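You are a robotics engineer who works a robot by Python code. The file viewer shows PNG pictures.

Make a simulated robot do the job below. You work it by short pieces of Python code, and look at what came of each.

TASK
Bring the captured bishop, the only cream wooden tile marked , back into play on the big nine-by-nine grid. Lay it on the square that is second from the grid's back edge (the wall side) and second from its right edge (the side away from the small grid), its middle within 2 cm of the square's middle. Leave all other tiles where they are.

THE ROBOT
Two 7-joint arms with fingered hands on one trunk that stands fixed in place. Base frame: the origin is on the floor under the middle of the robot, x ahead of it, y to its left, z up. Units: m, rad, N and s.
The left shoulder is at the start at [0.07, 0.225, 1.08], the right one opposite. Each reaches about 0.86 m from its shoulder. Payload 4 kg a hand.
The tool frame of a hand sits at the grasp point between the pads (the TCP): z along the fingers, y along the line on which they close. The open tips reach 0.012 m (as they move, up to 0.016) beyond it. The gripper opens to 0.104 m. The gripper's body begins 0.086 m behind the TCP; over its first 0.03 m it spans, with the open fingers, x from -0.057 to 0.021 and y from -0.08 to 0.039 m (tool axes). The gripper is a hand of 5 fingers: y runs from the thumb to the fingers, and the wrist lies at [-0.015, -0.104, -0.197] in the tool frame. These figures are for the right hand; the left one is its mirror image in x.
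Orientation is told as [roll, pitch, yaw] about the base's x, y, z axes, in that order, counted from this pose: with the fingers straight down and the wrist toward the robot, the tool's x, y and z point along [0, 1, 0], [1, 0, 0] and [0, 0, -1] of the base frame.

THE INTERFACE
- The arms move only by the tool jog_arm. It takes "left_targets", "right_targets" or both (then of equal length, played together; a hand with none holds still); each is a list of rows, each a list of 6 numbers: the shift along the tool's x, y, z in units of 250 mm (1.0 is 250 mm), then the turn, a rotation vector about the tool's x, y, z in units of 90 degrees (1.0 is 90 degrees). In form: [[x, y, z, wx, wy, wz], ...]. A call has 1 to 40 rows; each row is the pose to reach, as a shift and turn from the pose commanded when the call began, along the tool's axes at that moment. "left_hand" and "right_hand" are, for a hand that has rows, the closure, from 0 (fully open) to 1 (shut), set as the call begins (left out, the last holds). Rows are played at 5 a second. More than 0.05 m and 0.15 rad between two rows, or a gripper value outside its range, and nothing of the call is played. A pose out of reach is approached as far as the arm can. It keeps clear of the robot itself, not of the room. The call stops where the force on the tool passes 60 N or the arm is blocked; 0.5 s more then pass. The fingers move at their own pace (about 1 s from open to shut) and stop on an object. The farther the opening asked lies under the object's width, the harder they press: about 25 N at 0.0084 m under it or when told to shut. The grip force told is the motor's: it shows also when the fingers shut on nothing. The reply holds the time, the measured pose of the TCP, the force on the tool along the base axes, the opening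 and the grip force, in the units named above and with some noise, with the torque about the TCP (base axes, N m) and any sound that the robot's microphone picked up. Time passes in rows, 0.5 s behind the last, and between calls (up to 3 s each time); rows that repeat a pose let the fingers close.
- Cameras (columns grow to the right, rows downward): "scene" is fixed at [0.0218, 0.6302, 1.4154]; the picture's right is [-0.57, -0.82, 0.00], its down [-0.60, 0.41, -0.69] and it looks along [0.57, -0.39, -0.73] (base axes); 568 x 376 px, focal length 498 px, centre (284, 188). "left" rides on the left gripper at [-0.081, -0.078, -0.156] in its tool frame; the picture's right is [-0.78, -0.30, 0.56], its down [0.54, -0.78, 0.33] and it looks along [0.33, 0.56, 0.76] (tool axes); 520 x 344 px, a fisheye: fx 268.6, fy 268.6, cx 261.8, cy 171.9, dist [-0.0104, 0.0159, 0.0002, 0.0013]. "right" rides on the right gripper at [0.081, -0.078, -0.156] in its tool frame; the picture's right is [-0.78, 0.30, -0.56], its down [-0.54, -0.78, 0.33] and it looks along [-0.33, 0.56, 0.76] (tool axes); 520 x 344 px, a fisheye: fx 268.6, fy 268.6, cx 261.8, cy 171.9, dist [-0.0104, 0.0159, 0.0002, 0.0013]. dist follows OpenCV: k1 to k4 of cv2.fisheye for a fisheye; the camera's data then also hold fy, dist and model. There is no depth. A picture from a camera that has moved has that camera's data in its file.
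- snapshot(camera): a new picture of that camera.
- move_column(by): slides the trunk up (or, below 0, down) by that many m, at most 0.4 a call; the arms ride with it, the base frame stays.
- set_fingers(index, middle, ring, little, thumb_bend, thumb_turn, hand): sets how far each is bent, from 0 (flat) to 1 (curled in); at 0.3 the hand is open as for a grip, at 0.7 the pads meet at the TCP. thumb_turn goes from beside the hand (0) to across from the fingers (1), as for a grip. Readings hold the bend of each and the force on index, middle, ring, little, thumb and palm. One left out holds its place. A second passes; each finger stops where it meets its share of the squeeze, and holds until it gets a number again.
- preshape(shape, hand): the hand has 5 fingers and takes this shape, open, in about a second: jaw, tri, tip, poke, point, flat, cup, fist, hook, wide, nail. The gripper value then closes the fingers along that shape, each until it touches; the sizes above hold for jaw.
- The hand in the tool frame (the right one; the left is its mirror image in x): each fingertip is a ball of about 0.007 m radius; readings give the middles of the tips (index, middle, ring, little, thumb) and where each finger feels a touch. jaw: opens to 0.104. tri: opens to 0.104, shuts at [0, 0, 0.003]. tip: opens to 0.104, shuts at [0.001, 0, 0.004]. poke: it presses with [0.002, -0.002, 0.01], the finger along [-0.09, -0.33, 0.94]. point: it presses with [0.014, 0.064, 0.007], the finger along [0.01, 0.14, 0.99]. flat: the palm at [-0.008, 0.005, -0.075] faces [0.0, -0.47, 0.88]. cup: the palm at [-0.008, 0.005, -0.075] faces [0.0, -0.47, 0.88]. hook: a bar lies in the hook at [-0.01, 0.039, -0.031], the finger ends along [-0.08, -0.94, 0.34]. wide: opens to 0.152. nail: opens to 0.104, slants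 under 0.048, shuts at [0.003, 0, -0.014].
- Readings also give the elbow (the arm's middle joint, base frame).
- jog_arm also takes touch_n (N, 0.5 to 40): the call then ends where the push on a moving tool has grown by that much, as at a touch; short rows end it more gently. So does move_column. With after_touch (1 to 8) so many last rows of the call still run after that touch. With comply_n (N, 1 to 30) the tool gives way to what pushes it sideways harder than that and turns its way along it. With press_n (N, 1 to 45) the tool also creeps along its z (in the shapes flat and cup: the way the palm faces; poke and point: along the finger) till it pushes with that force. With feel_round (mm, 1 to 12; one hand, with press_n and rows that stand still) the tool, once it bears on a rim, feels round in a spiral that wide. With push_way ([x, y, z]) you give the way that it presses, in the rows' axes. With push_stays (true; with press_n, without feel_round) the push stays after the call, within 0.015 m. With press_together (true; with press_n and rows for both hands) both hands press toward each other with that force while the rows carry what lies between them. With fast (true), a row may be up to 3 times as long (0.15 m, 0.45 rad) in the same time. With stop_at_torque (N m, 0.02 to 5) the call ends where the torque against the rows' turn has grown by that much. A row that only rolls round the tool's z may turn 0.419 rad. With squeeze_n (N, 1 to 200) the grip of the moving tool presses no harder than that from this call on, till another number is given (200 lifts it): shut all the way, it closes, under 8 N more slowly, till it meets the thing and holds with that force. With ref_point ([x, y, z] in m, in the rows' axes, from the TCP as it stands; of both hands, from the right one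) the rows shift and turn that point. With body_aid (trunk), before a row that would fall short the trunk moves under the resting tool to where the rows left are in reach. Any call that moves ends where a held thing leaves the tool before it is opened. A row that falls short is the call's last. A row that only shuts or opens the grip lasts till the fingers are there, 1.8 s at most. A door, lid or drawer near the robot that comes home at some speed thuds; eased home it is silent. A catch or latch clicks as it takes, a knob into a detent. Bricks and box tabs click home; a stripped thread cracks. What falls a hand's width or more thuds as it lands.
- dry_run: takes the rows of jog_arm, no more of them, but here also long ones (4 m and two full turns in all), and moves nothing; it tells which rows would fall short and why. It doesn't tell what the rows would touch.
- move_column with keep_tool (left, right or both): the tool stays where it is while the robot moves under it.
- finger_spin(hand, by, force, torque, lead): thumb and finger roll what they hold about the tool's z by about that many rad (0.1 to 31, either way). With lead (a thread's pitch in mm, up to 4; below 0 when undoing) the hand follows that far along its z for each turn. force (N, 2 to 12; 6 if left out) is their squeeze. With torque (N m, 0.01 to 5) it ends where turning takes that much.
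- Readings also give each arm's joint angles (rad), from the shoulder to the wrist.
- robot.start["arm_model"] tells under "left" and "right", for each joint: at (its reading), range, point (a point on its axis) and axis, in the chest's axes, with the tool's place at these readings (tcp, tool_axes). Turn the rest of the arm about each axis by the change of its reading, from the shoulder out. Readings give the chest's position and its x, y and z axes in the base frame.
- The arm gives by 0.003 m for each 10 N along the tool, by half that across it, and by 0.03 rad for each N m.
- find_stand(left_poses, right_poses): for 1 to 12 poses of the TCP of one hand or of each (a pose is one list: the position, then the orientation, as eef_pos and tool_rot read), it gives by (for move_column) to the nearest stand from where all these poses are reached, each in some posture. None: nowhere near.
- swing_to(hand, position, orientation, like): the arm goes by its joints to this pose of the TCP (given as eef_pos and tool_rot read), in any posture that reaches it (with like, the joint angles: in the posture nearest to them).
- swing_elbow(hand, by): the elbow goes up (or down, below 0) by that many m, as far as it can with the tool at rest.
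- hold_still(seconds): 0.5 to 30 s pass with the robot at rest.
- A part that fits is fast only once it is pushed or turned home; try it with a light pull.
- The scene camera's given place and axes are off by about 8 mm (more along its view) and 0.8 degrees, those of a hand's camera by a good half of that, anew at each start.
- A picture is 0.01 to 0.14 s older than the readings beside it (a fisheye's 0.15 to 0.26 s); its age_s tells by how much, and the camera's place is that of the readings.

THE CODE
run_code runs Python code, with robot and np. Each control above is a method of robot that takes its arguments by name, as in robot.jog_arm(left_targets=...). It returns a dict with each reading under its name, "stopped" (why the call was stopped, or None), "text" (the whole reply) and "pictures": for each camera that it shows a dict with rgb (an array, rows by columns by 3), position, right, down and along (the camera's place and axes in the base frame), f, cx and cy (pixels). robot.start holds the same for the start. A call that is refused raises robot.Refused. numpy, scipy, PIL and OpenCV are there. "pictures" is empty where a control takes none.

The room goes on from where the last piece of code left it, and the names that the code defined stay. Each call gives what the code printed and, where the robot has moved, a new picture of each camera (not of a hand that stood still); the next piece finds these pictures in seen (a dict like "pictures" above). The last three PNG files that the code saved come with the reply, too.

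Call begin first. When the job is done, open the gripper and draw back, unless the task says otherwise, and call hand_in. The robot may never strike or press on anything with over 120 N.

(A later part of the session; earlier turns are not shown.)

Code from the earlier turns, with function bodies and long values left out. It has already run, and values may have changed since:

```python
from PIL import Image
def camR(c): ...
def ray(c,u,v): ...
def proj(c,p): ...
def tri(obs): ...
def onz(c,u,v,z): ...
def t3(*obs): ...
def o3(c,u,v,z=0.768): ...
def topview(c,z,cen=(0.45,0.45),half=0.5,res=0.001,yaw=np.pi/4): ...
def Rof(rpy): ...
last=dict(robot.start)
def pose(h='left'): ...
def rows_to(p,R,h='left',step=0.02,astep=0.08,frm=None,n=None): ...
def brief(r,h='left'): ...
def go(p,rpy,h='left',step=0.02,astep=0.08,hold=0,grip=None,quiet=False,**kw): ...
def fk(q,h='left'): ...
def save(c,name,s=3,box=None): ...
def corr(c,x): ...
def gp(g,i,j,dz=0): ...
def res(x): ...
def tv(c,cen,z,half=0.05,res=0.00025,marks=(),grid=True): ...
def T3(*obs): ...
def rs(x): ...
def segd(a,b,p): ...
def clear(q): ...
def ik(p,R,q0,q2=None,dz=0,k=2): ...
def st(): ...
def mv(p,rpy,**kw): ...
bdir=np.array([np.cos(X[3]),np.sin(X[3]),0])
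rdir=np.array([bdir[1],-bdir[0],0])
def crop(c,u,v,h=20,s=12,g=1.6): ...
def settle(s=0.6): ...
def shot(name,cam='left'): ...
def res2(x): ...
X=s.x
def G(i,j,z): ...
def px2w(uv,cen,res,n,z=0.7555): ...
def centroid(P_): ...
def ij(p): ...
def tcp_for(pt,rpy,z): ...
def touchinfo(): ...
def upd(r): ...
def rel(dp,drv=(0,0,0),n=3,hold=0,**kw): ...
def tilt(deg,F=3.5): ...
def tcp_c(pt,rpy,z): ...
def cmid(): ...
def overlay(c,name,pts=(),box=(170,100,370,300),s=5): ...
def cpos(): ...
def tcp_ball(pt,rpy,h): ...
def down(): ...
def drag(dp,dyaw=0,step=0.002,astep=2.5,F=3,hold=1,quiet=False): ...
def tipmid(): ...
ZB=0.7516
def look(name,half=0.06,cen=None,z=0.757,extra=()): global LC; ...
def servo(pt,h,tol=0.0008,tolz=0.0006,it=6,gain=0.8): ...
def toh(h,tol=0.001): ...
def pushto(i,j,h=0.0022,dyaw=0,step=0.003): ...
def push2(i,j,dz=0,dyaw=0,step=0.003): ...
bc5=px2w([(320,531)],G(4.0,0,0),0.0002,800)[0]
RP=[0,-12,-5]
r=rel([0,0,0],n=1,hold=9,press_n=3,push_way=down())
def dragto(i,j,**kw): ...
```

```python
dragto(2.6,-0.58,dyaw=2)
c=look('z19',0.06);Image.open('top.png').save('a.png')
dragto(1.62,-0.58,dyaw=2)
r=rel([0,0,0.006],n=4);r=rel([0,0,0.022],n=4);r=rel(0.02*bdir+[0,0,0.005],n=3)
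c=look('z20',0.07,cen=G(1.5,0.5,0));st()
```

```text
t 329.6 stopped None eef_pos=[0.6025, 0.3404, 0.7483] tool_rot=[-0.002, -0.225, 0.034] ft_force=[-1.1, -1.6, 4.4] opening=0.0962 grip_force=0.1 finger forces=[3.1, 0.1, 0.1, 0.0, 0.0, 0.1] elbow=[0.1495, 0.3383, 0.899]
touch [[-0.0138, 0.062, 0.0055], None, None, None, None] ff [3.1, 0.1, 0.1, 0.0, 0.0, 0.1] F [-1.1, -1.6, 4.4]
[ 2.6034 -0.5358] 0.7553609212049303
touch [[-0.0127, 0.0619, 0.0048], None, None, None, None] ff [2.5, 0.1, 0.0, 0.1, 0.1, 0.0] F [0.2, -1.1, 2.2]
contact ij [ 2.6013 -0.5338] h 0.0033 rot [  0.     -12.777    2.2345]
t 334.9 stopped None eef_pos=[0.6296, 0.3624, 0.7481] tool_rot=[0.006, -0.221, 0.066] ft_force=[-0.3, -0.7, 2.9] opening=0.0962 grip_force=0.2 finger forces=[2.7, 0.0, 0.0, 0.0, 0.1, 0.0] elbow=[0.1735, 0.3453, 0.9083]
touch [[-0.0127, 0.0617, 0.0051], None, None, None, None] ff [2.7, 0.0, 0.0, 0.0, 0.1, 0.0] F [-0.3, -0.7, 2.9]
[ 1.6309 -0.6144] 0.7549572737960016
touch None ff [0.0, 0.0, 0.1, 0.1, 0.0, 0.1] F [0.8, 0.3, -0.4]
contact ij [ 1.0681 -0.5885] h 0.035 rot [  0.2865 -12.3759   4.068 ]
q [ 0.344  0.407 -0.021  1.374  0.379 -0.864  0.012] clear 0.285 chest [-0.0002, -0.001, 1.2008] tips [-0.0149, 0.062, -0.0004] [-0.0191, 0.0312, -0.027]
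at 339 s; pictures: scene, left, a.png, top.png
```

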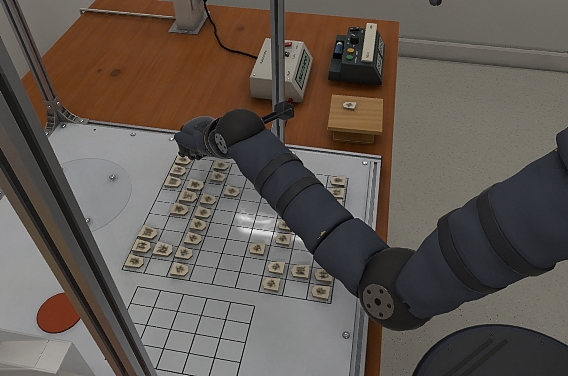

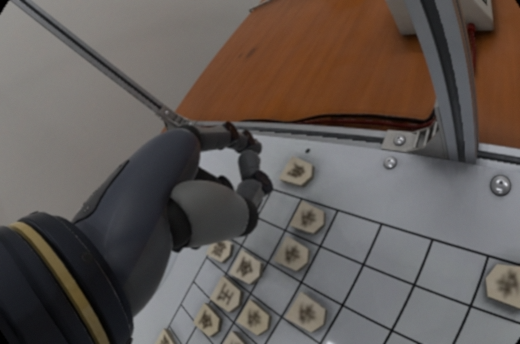

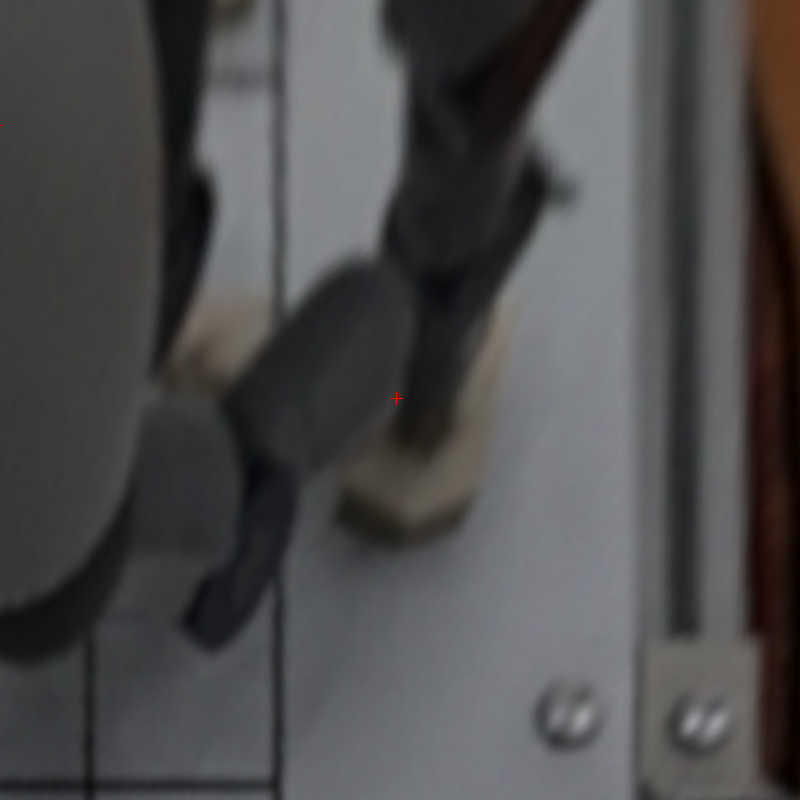

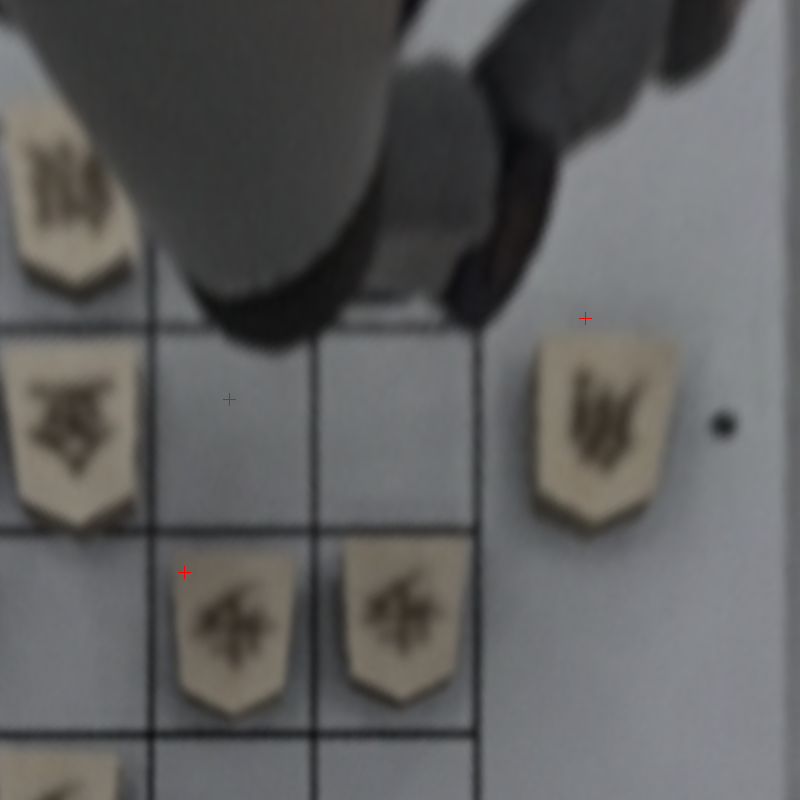

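```python
bc6=px2w([(604,422)],G(1.5,0.5,0),0.000175,800)[0];print(ij(bc6))
r=mv(tcp_ball(G(1.5,0.0,0),[0,0,-15],0.805),[0,0,-15],step=0.012,astep=0.1);st()
r=upd(robot.move_column(by=-0.09,keep_tool='left'));brief(r)
r=upd(robot.preshape(shape='jaw',hand='left'));settle(0.8)
r=upd(robot.set_fingers(index=0.42,middle=0.42,ring=0.95,little=0.95,thumb_bend=0.2,thumb_turn=0.55,hand='left'));settle(3.0)
print(last['left_fingertips'],last['left_bend'])
TM=np.array([0.0027,0.0439,0.0039])
RP=[2.5,0,-45]
pt=bc6+0.025*rdir+0.001*bdir
r=mv(tcp_ball(pt,RP,0.785),RP,step=0.012,astep=0.1);settle();st()
r=mv(tcp_ball(pt,RP,0.768),RP,step=0.006)
c=look('z21',0.07,cen=G(1.5,0.3,0));print(last['left_fingertips'])
```

```text
[ 1.6037 -0.697 ]
t 340.6 stopped None eef_pos=[0.6256, 0.3999, 0.8126] tool_rot=[-0.006, -0.004, -0.261] ft_force=[-0.2, 0.0, -0.2] opening=0.0962 grip_force=0.0 finger forces=[0.0, 0.0, 0.0, 0.0, 0.1, 0.0] elbow=[0.2262, 0.4044, 0.9684]
q [ 0.511  0.583 -0.108  1.255  0.803 -1.15  -0.375] clear 0.238 chest [0.0, -0.0008, 1.2007] tips [-0.0149, 0.062, -0.0004] [-0.0191, 0.0312, -0.027]
t 342.6 stopped None eef_pos=[0.6271, 0.4007, 0.8123] tool_rot=[-0.007, -0.004, -0.258] ft_force=[-0.8, 0.0, 0.7] opening=0.0962 grip_force=0.0 finger forces=[0.1, 0.1, 0.0, 0.0, 0.0, 0.0] elbow=[0.2408, 0.4197, 0.9033]
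[[-0.0056, 0.0438, 0.0046], [0.0113, 0.0433, 0.0043], [0.0234, -0.0155, -0.054], [0.0334, -0.0177, -0.0459], [-0.065, -0.065, -0.0194]] [0.42, 0.42, 0.95, 0.89, 0.25, 0.55]
t 350.3 stopped None eef_pos=[0.6799, 0.3633, 0.7955] tool_rot=[0.039, 0.003, -0.789] ft_force=[0.0, -1.0, 0.4] opening=0.1111 grip_force=0.1 finger forces=[0.1, 0.0, 0.0, 0.1, 0.0, 0.0] elbow=[0.3076, 0.3853, 0.9499]
q [ 0.911  0.518 -0.239  0.881  1.016 -1.358 -0.965] clear 0.277 chest [0.0013, 0.0008, 1.1112] tips [-0.0056, 0.0438, 0.0046] [-0.065, -0.065, -0.0194]
t 352.0 stopped None eef_pos=[0.6811, 0.3668, 0.778] tool_rot=[0.047, 0.004, -0.787] ft_force=[-0.2, 0.5, -0.1] opening=0.1111 grip_force=0.1 finger forces=[0.1, 0.1, 0.0, 0.0, 0.0, 0.2] elbow=[0.3101, 0.3791, 0.9462]
touch None ff [0.0, 0.0, 0.0, 0.1, 0.0, 0.0] F [-0.8, 0.0, 0.3]
contact ij [ 1.5042 -1.4922] h 0.0156 rot [  2.6929   0.2292 -45.0918]
[[-0.0056, 0.0438, 0.0046], [0.0113, 0.0433, 0.0043], [0.0245, -0.0141, -0.0541], [0.0338, -0.013, -0.0591], [-0.065, -0.065, -0.0194]]
at 353 s; pictures: scene, right, left, top.png
```

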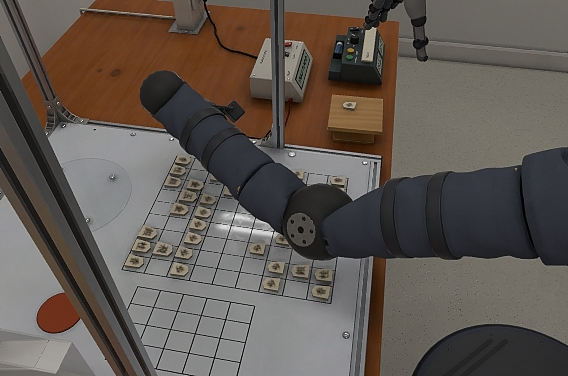

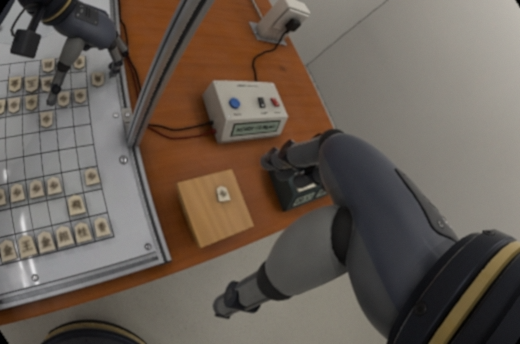

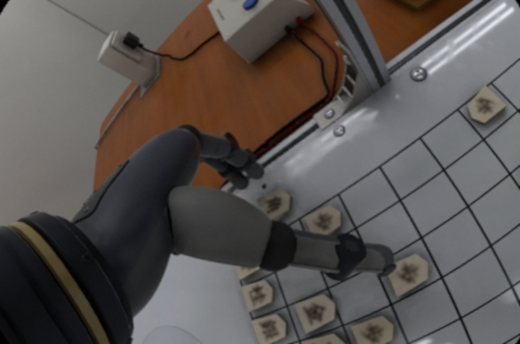

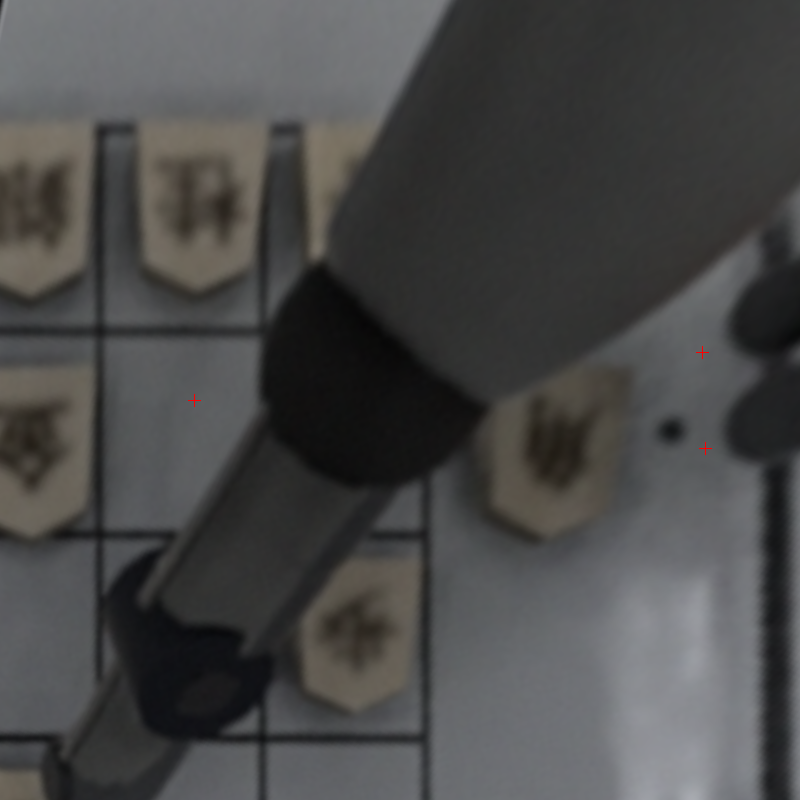

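```python
i0=ij(cpos())[0]+0.0062/X[4]
r=rel(-0.0062*bdir-0.002*rdir+[0,0,-0.005],n=3);settle();print(ij(cpos()),i0)
toh(0.003,tol=0.0015)
c=look('z22',0.05,cen=G(1.5,-0.3,0));Image.open('top.png').save('a.png')
```

```text
[ 1.7163 -1.4365] 1.6700943487024646
h 0.0036555906608659594 [ 1.7578 -1.4603] [0.6, -0.7, 1.1]
touch None ff [0.1, 0.1, 0.0, 0.1, 0.0, 0.0] F [-0.4, -0.8, -0.2]
contact ij [ 1.7484 -1.4579] h 0.0035 rot [  2.6929   0.2292 -45.0918]
at 356 s; pictures: scene, left, top.png, a.png
```

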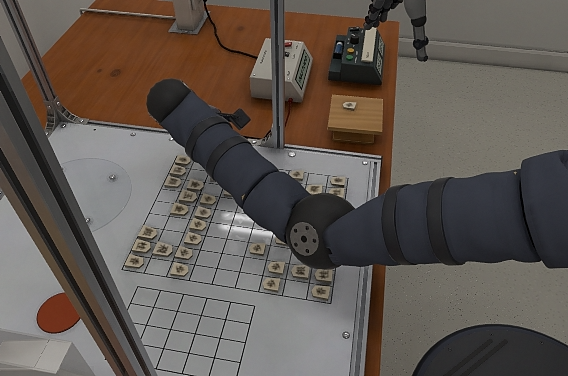

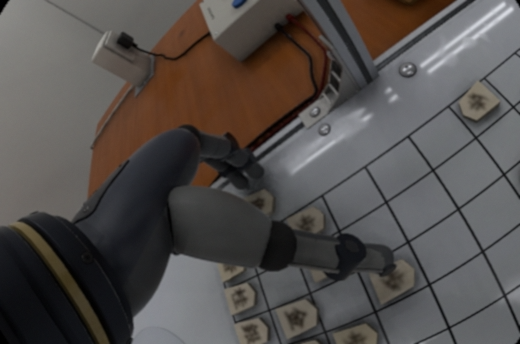

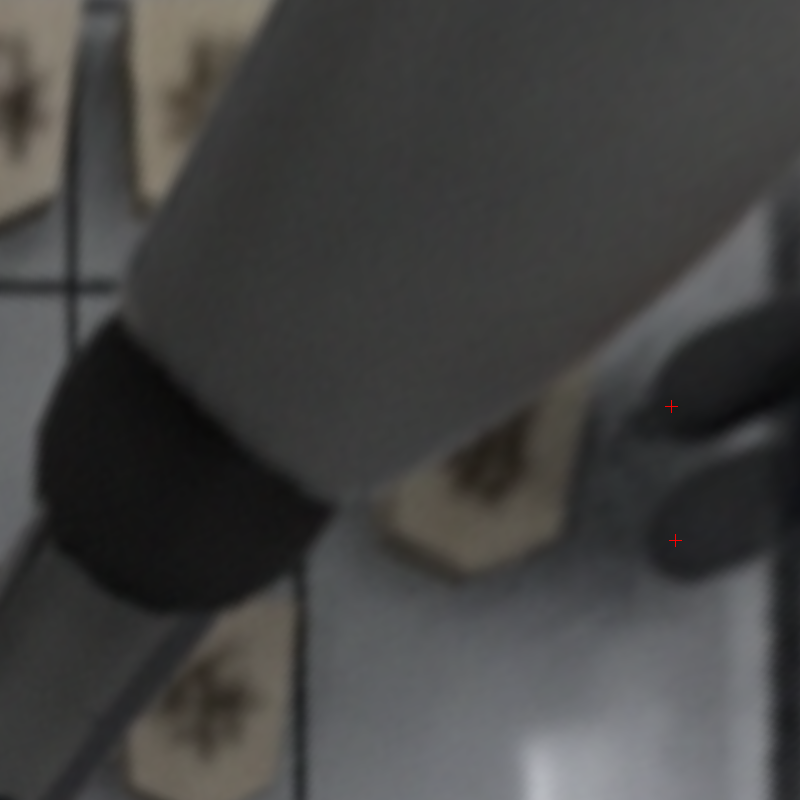

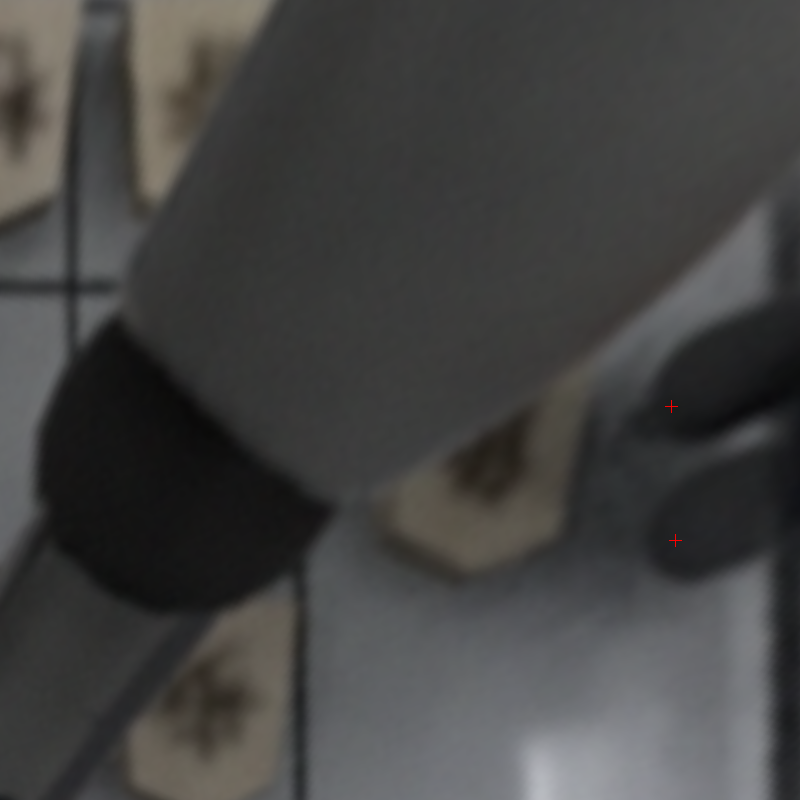

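```python
r=rel(0.003*bdir-0.002*rdir,n=3);settle();print(ij(cpos()),cpos()[2]-ZB)
c=look('z23',0.05,cen=G(1.5,-0.3,0))
```

```text
[ 1.6144 -1.3367] 0.004555590660865971
touch None ff [0.1, 0.0, 0.0, 0.0, 0.0, 0.0] F [-0.6, -0.2, 0.5]
contact ij [ 1.6163 -1.3343] h 0.0045 rot [  2.6929   0.2292 -45.0918]
at 358 s; pictures: scene, left, top.png
```

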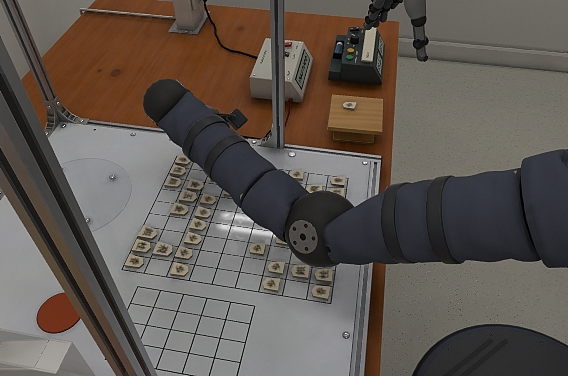

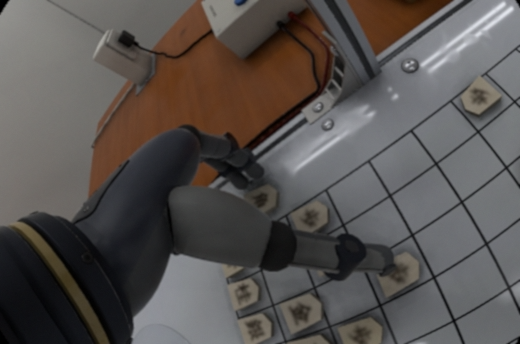

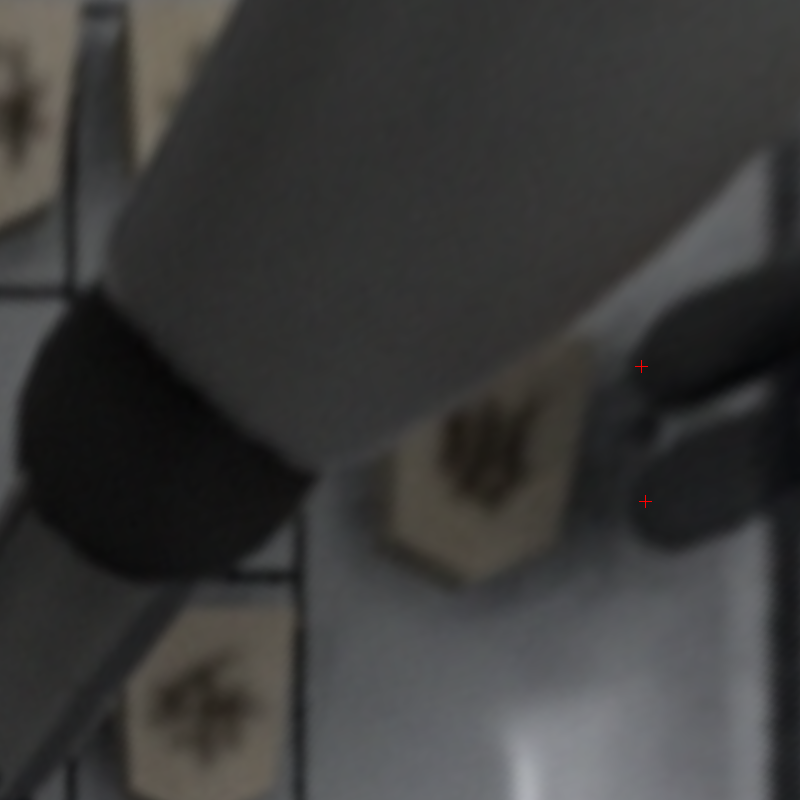

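```python
r=rel(-0.022*rdir+[0,0,-0.001],n=11);settle();brief(last)
c=look('z24',0.06,cen=G(1.5,0.3,0))
```

```text
t 361.3 stopped None eef_pos=[0.6583, 0.3806, 0.7658] tool_rot=[0.047, 0.004, -0.787] ft_force=[0.3, 0.1, 0.2] opening=0.1111 grip_force=0.0 finger forces=[0.0, 0.0, 0.1, 0.0, 0.1, 0.0] elbow=[0.2887, 0.3964, 0.9314]
touch None ff [0.0, 0.0, 0.0, 0.0, 0.0, 0.0] F [-0.4, -0.4, 0.3]
contact ij [ 1.6772 -0.6371] h 0.0034 rot [  2.6929   0.2292 -45.0918]
at 362 s; pictures: scene, left, top.png
```

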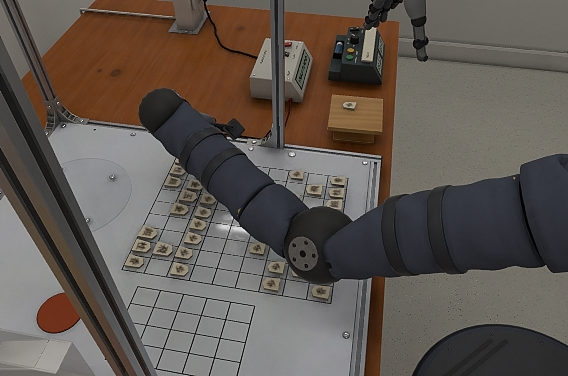

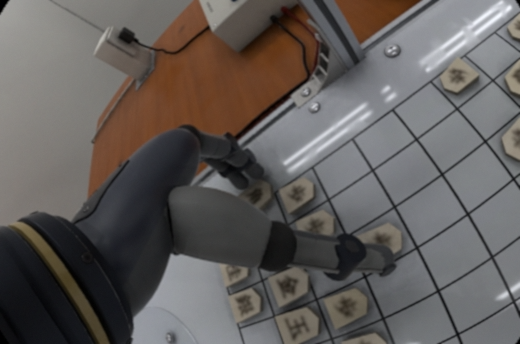

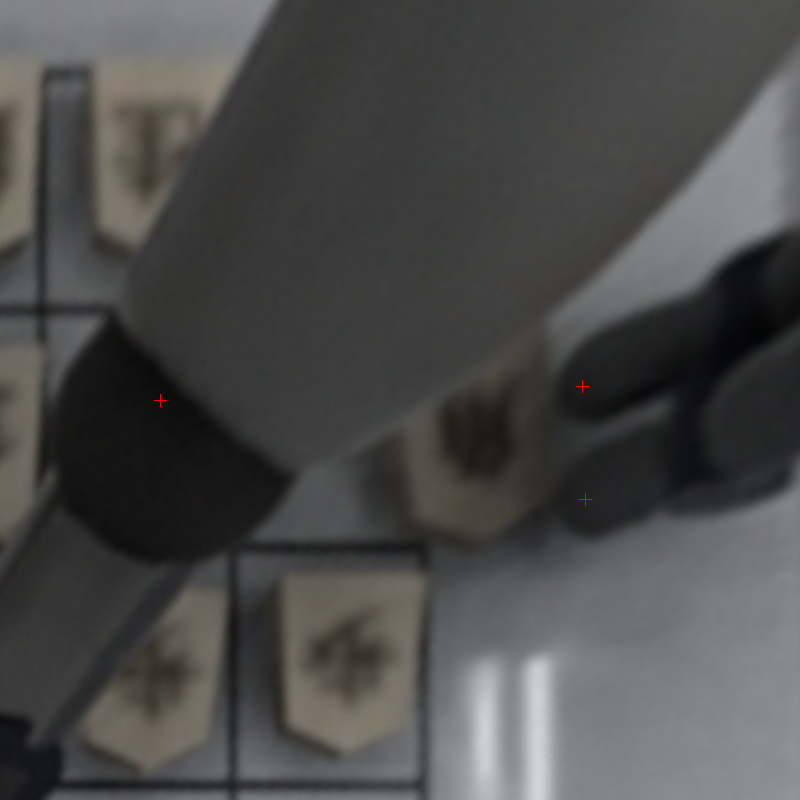

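```python
r=rel(-0.004*rdir+0.0015*bdir,n=3);settle();print(ij(cpos()),cpos()[2]-ZB)
r=rel(-0.018*rdir+0.0005*bdir,n=9);settle();brief(last)
c=look('z25',0.06,cen=G(1.5,0.8,0))
c=robot.snapshot(camera='right')['pictures']['right'];save(c,'a.png',7,box=(0,30,140,140))
```

```text
[ 1.5963 -0.502 ] 0.0022555906608660026
t 366.2 stopped None eef_pos=[0.6453, 0.3984, 0.7659] tool_rot=[0.047, 0.004, -0.787] ft_force=[-0.7, 1.0, -0.3] opening=0.1111 grip_force=0.1 finger forces=[0.0, 0.0, 0.0, 0.1, 0.1, 0.0] elbow=[0.2762, 0.4072, 0.9283]
touch None ff [0.1, 0.0, 0.2, 0.1, 0.1, 0.0] F [0.2, -0.7, 0.5]
contact ij [1.5887 0.0915] h 0.0034 rot [  2.6929   0.2292 -45.0918]
at 367 s; pictures: scene, left, top.png, a.png
```

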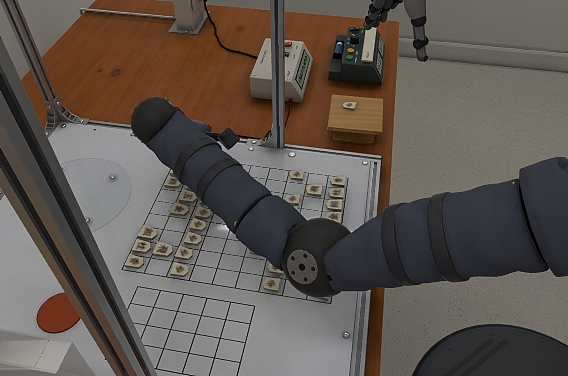

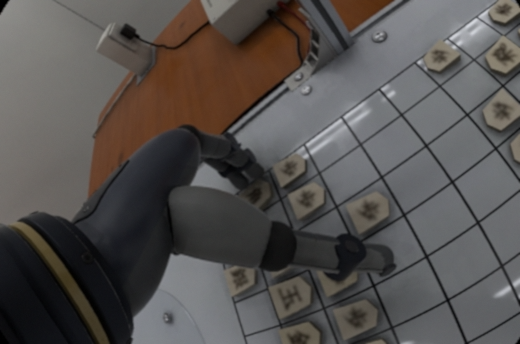

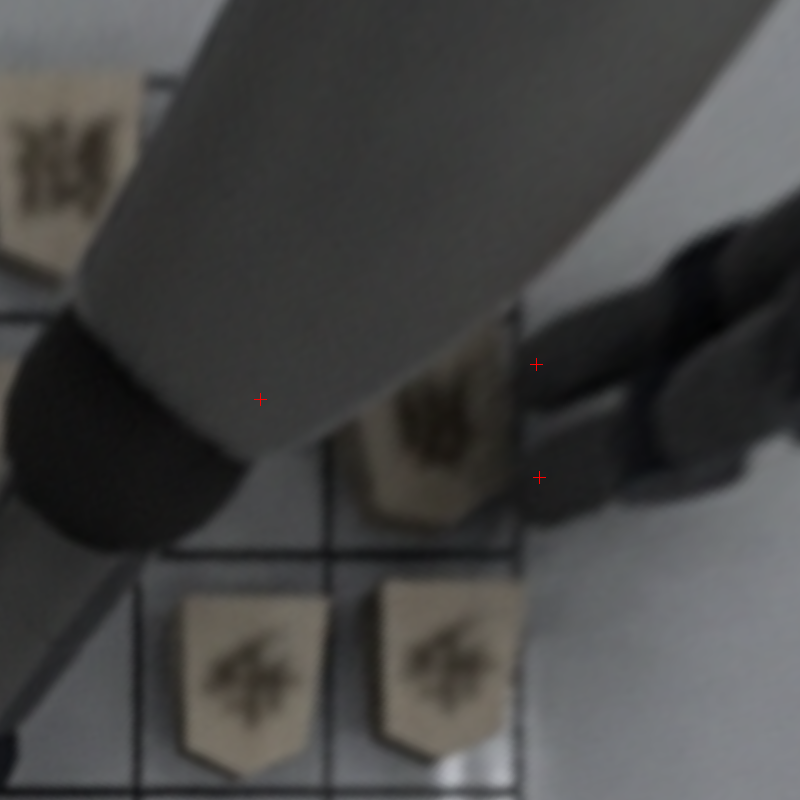

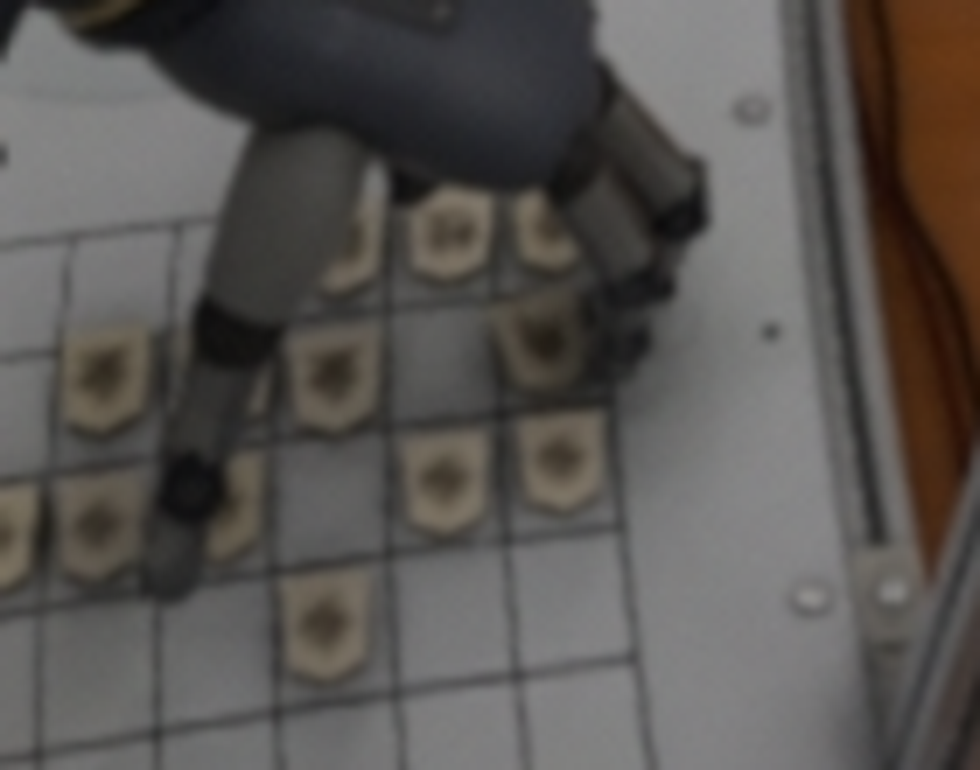

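```python
r=rel(-0.019*rdir+0.0005*bdir,n=10);settle();brief(last)
c=look('z26',0.06,cen=G(1.5,1.3,0))
c=robot.snapshot(camera='right')['pictures']['right'];save(c,'a.png',7,box=(0,30,140,140))
```

```text
t 369.7 stopped None eef_pos=[0.6312, 0.4123, 0.7665] tool_rot=[0.047, 0.004, -0.787] ft_force=[0.2, 0.7, -0.5] opening=0.1111 grip_force=0.0 finger forces=[0.1, 0.0, 0.0, 0.0, 0.1, 0.0] elbow=[0.2639, 0.4148, 0.9222]
touch None ff [0.0, 0.0, 0.1, 0.0, 0.0, 0.0] F [0.4, 0.9, -0.8]
contact ij [1.5965 0.7511] h 0.0041 rot [  2.6929   0.2292 -45.0918]
at 370 s; pictures: scene, left, top.png, a.png
```

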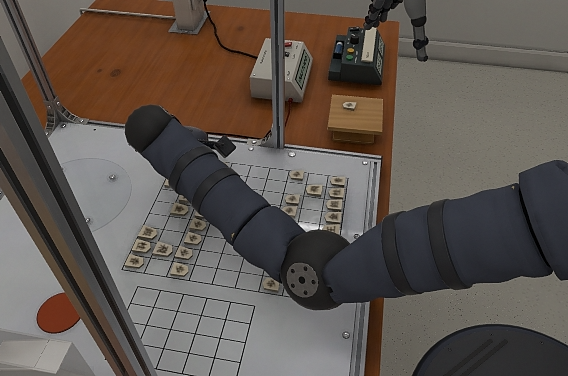

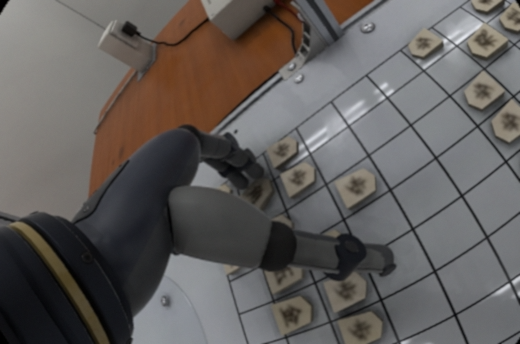

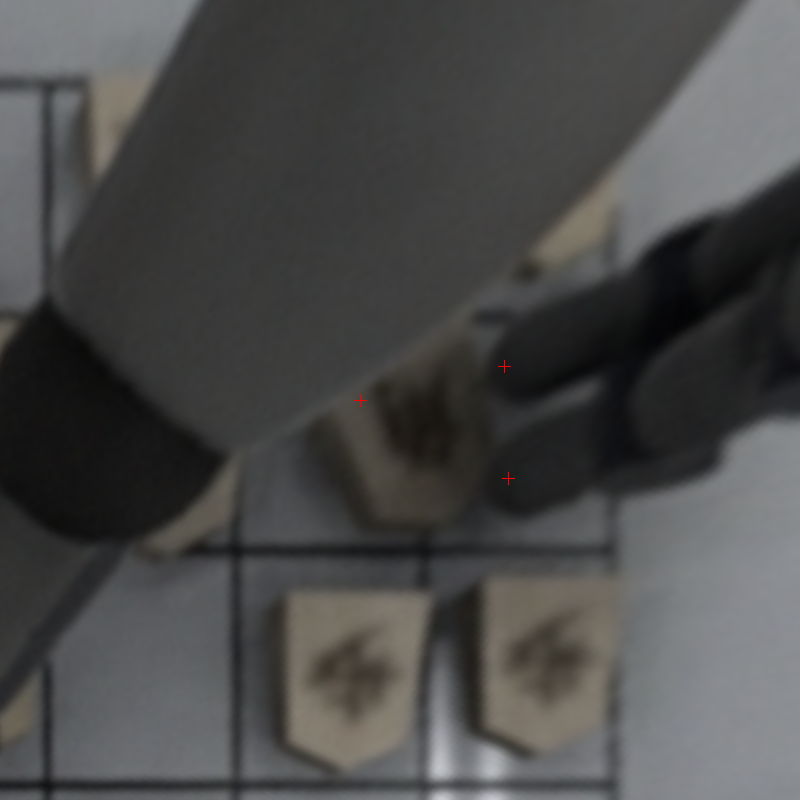

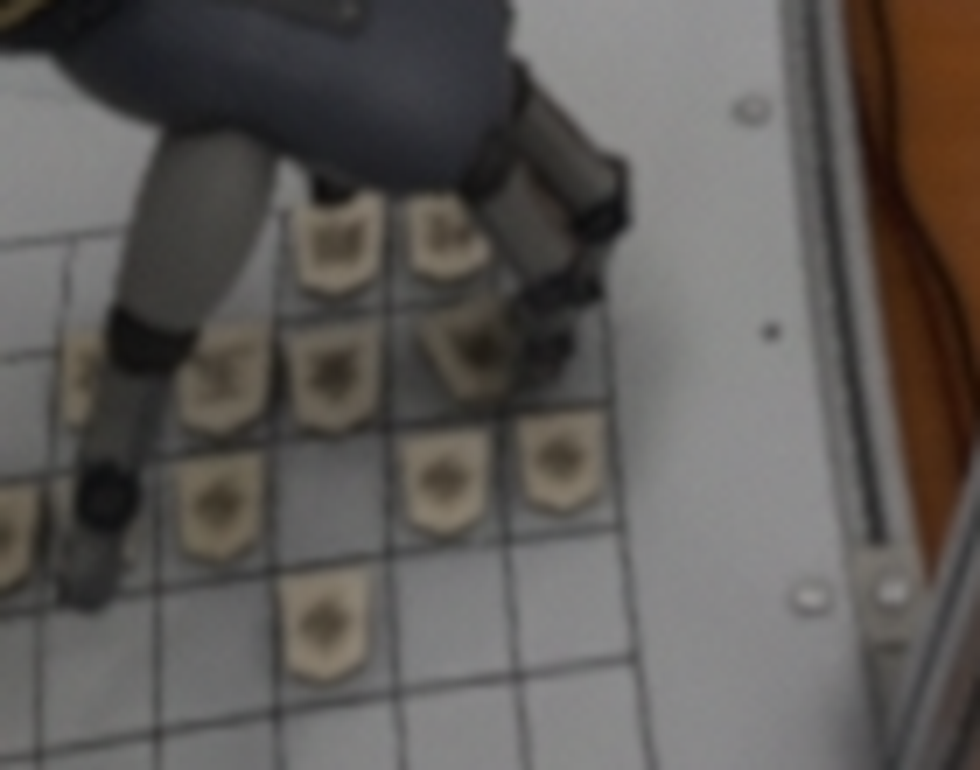

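```python
r=rel(0.006*rdir+[0,0,0.001],n=3);r=rel([0,0,0.012],n=3);r=rel(0.02*bdir+0.012*rdir+[0,0,0.012],n=4)
c=look('z27',0.06,cen=G(1.5,1.3,0))
```

```text
touch None ff [0.0, 0.0, 0.0, 0.0, 0.0, 0.1] F [-0.2, -0.2, -0.3]
contact ij [1.0497 0.1013] h 0.0272 rot [  2.6929   0.2292 -45.0918]
at 374 s; pictures: scene, left, top.png
```

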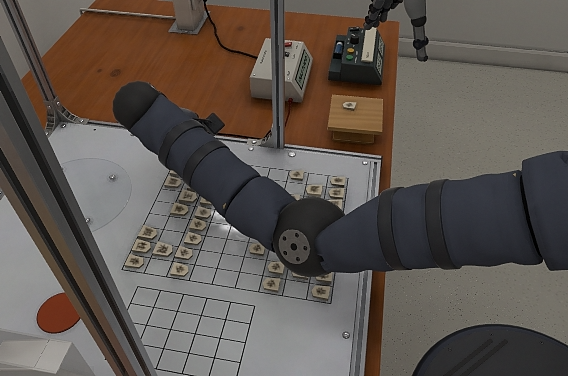

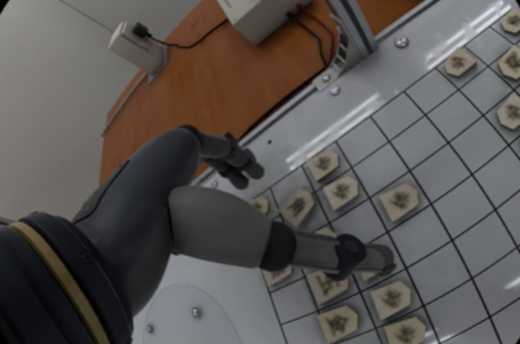

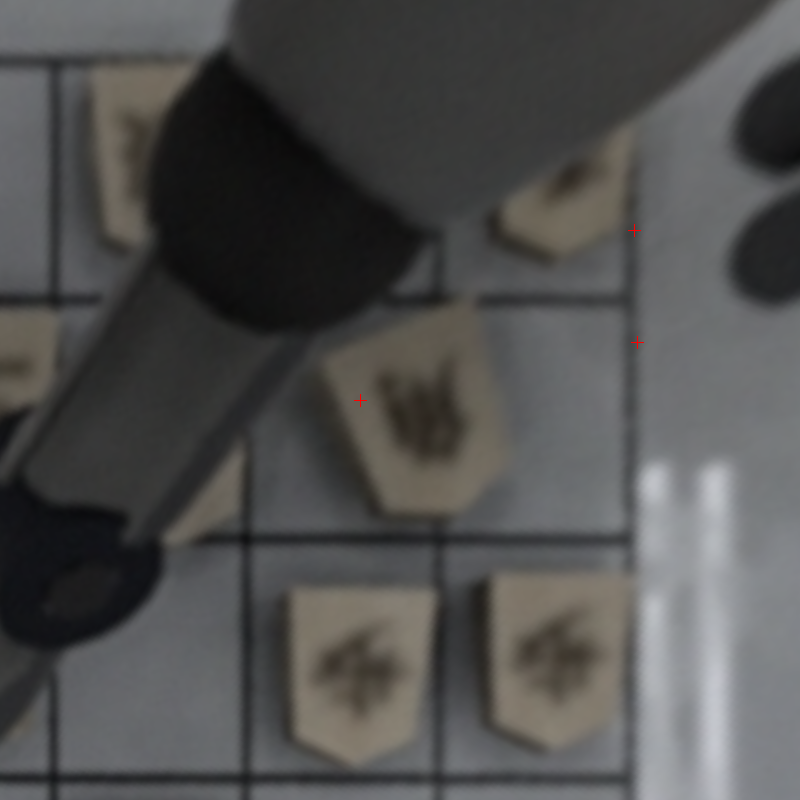

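```python
bc7=px2w([(420,412)],G(1.5,1.3,0),0.00015,800)[0];print(ij(bc7))
RP=[4,0,-50]
pt=bc7+0.026*rdir+0.002*bdir
r=mv(tcp_ball(pt,RP,0.768),RP,step=0.006);settle();print(ij(cpos()),ij(pt))
servo(pt,0.0105,tol=0.0015,tolz=0.002,it=3,gain=0.5)
c=look('z28',0.05,cen=G(1.5,1.0,0))
```

```text
[1.55   1.1964]
t 375.4 stopped None eef_pos=[0.6437, 0.4079, 0.7785] tool_rot=[0.063, -0.001, -0.87] ft_force=[-0.2, -0.1, 0.1] opening=0.111 grip_force=0.0 finger forces=[0.0, 0.0, 0.1, 0.0, 0.0, 0.0] elbow=[0.2807, 0.4102, 0.9381]
[1.5305 0.3578] [1.4965 0.327 ]
[ 1.4  0.6 -2.8] [-0.5 -1.1 -3.1] [-0.6  0.6 -0.3] 
touch None ff [0.0, 0.0, 0.1, 0.0, 0.0, 0.1] F [0.1, 0.8, -0.5]
touch None ff [0.1, 0.0, 0.0, 0.0, 0.0, 0.1] F [0.0, 0.2, 0.5]
contact ij [1.4982 0.3036] h 0.0108 rot [  3.6096  -0.0573 -49.8473]
at 380 s; pictures: scene, left, top.png
```

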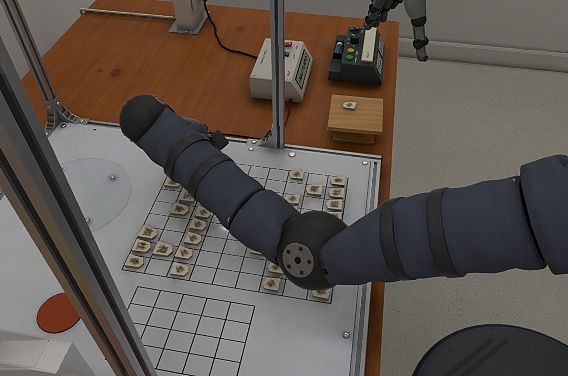

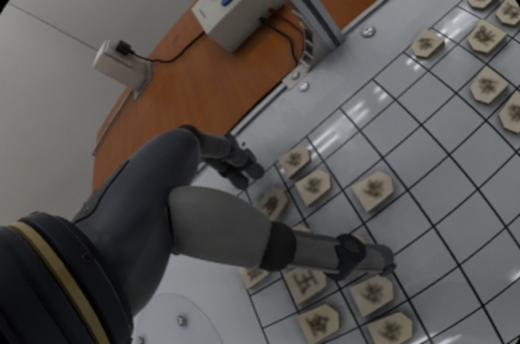

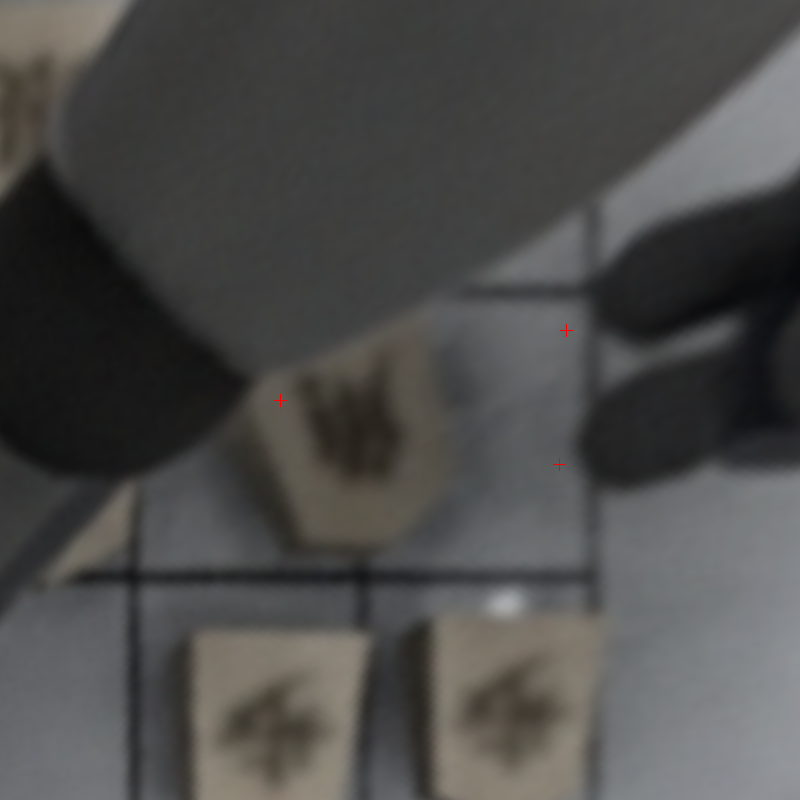

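```python
r=rel(0.001*bdir+[0,0,-0.007],n=4);settle();print(ij(cpos()),cpos()[2]-ZB)
h=cpos()[2]-ZB
if h>0.0025:
    r=rel([0,0,-(h-0.0018)*0.8],n=2);settle();print(ij(cpos()),cpos()[2]-ZB)
c=look('z29',0.05,cen=G(1.5,1.0,0))
```

```text
[1.4699 0.3439] 0.005121626345481078
[1.4566 0.3321] 0.0032216263454810656
touch None ff [0.1, 0.0, 0.1, 0.0, 0.1, 0.0] F [0.1, -0.6, -0.1]
contact ij [1.4566 0.3321] h 0.0032 rot [  3.6096  -0.0573 -49.8473]
at 384 s; pictures: scene, left, top.png
```

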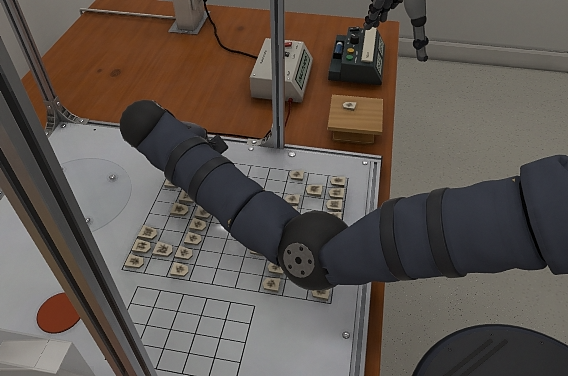

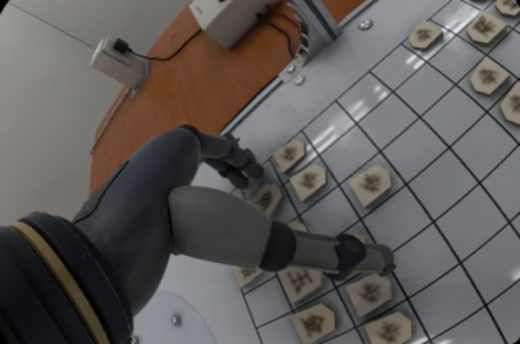

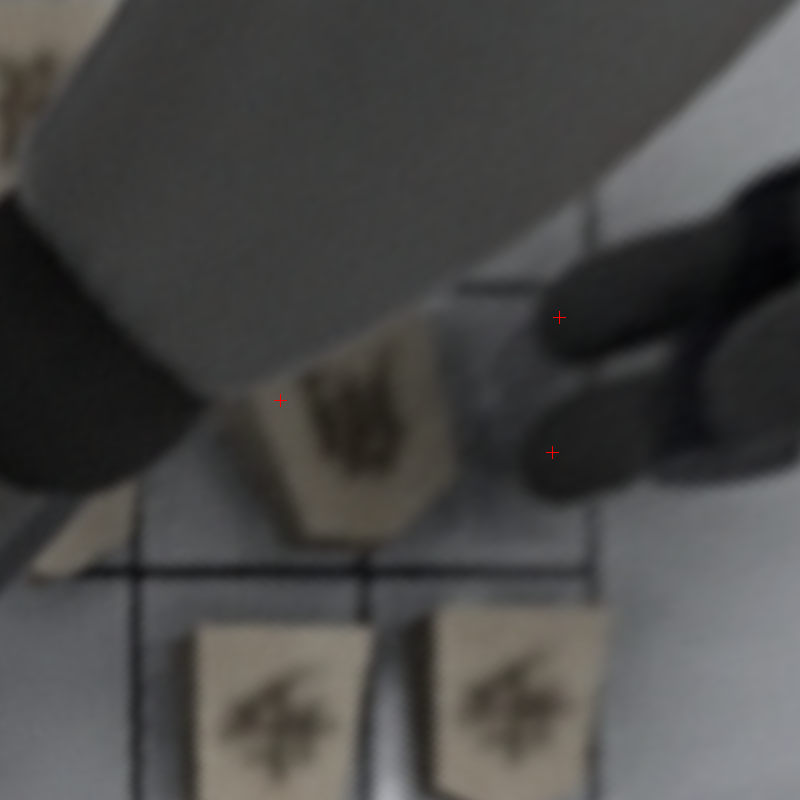

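```python
r=rel(-0.003*rdir+[0,0,-0.0012],n=3);settle();print(ij(cpos()),cpos()[2]-ZB,last['left_finger forces'])
d=(0.83-ij(cpos())[1])*X[5]
r=rel(-d*rdir,n=10);settle();brief(last)
c=look('z30',0.05,cen=G(1.5,1.3,0))
c=robot.snapshot(camera='right')['pictures']['right'];save(c,'a.png',7,box=(0,30,140,140))
```

```text
[1.5024 0.4549] 0.0008216263454811079 [0.0, 0.0, 0.0, 0.0, 0.1, 0.1]
t 388.3 stopped None eef_pos=[0.6352, 0.4193, 0.7635] tool_rot=[0.063, -0.001, -0.87] ft_force=[-0.6, -0.7, 1.0] opening=0.111 grip_force=0.0 finger forces=[0.0, 0.0, 0.0, 0.0, 0.1, 0.0] elbow=[0.2753, 0.4157, 0.9303]
touch None ff [0.0, 0.1, 0.0, 0.0, 0.0, 0.0] F [0.3, 0.2, 0.2]
contact ij [1.4847 0.8238] h 0.0013 rot [  3.6096  -0.0573 -49.8473]
at 389 s; pictures: scene, left, top.png, a.png
```

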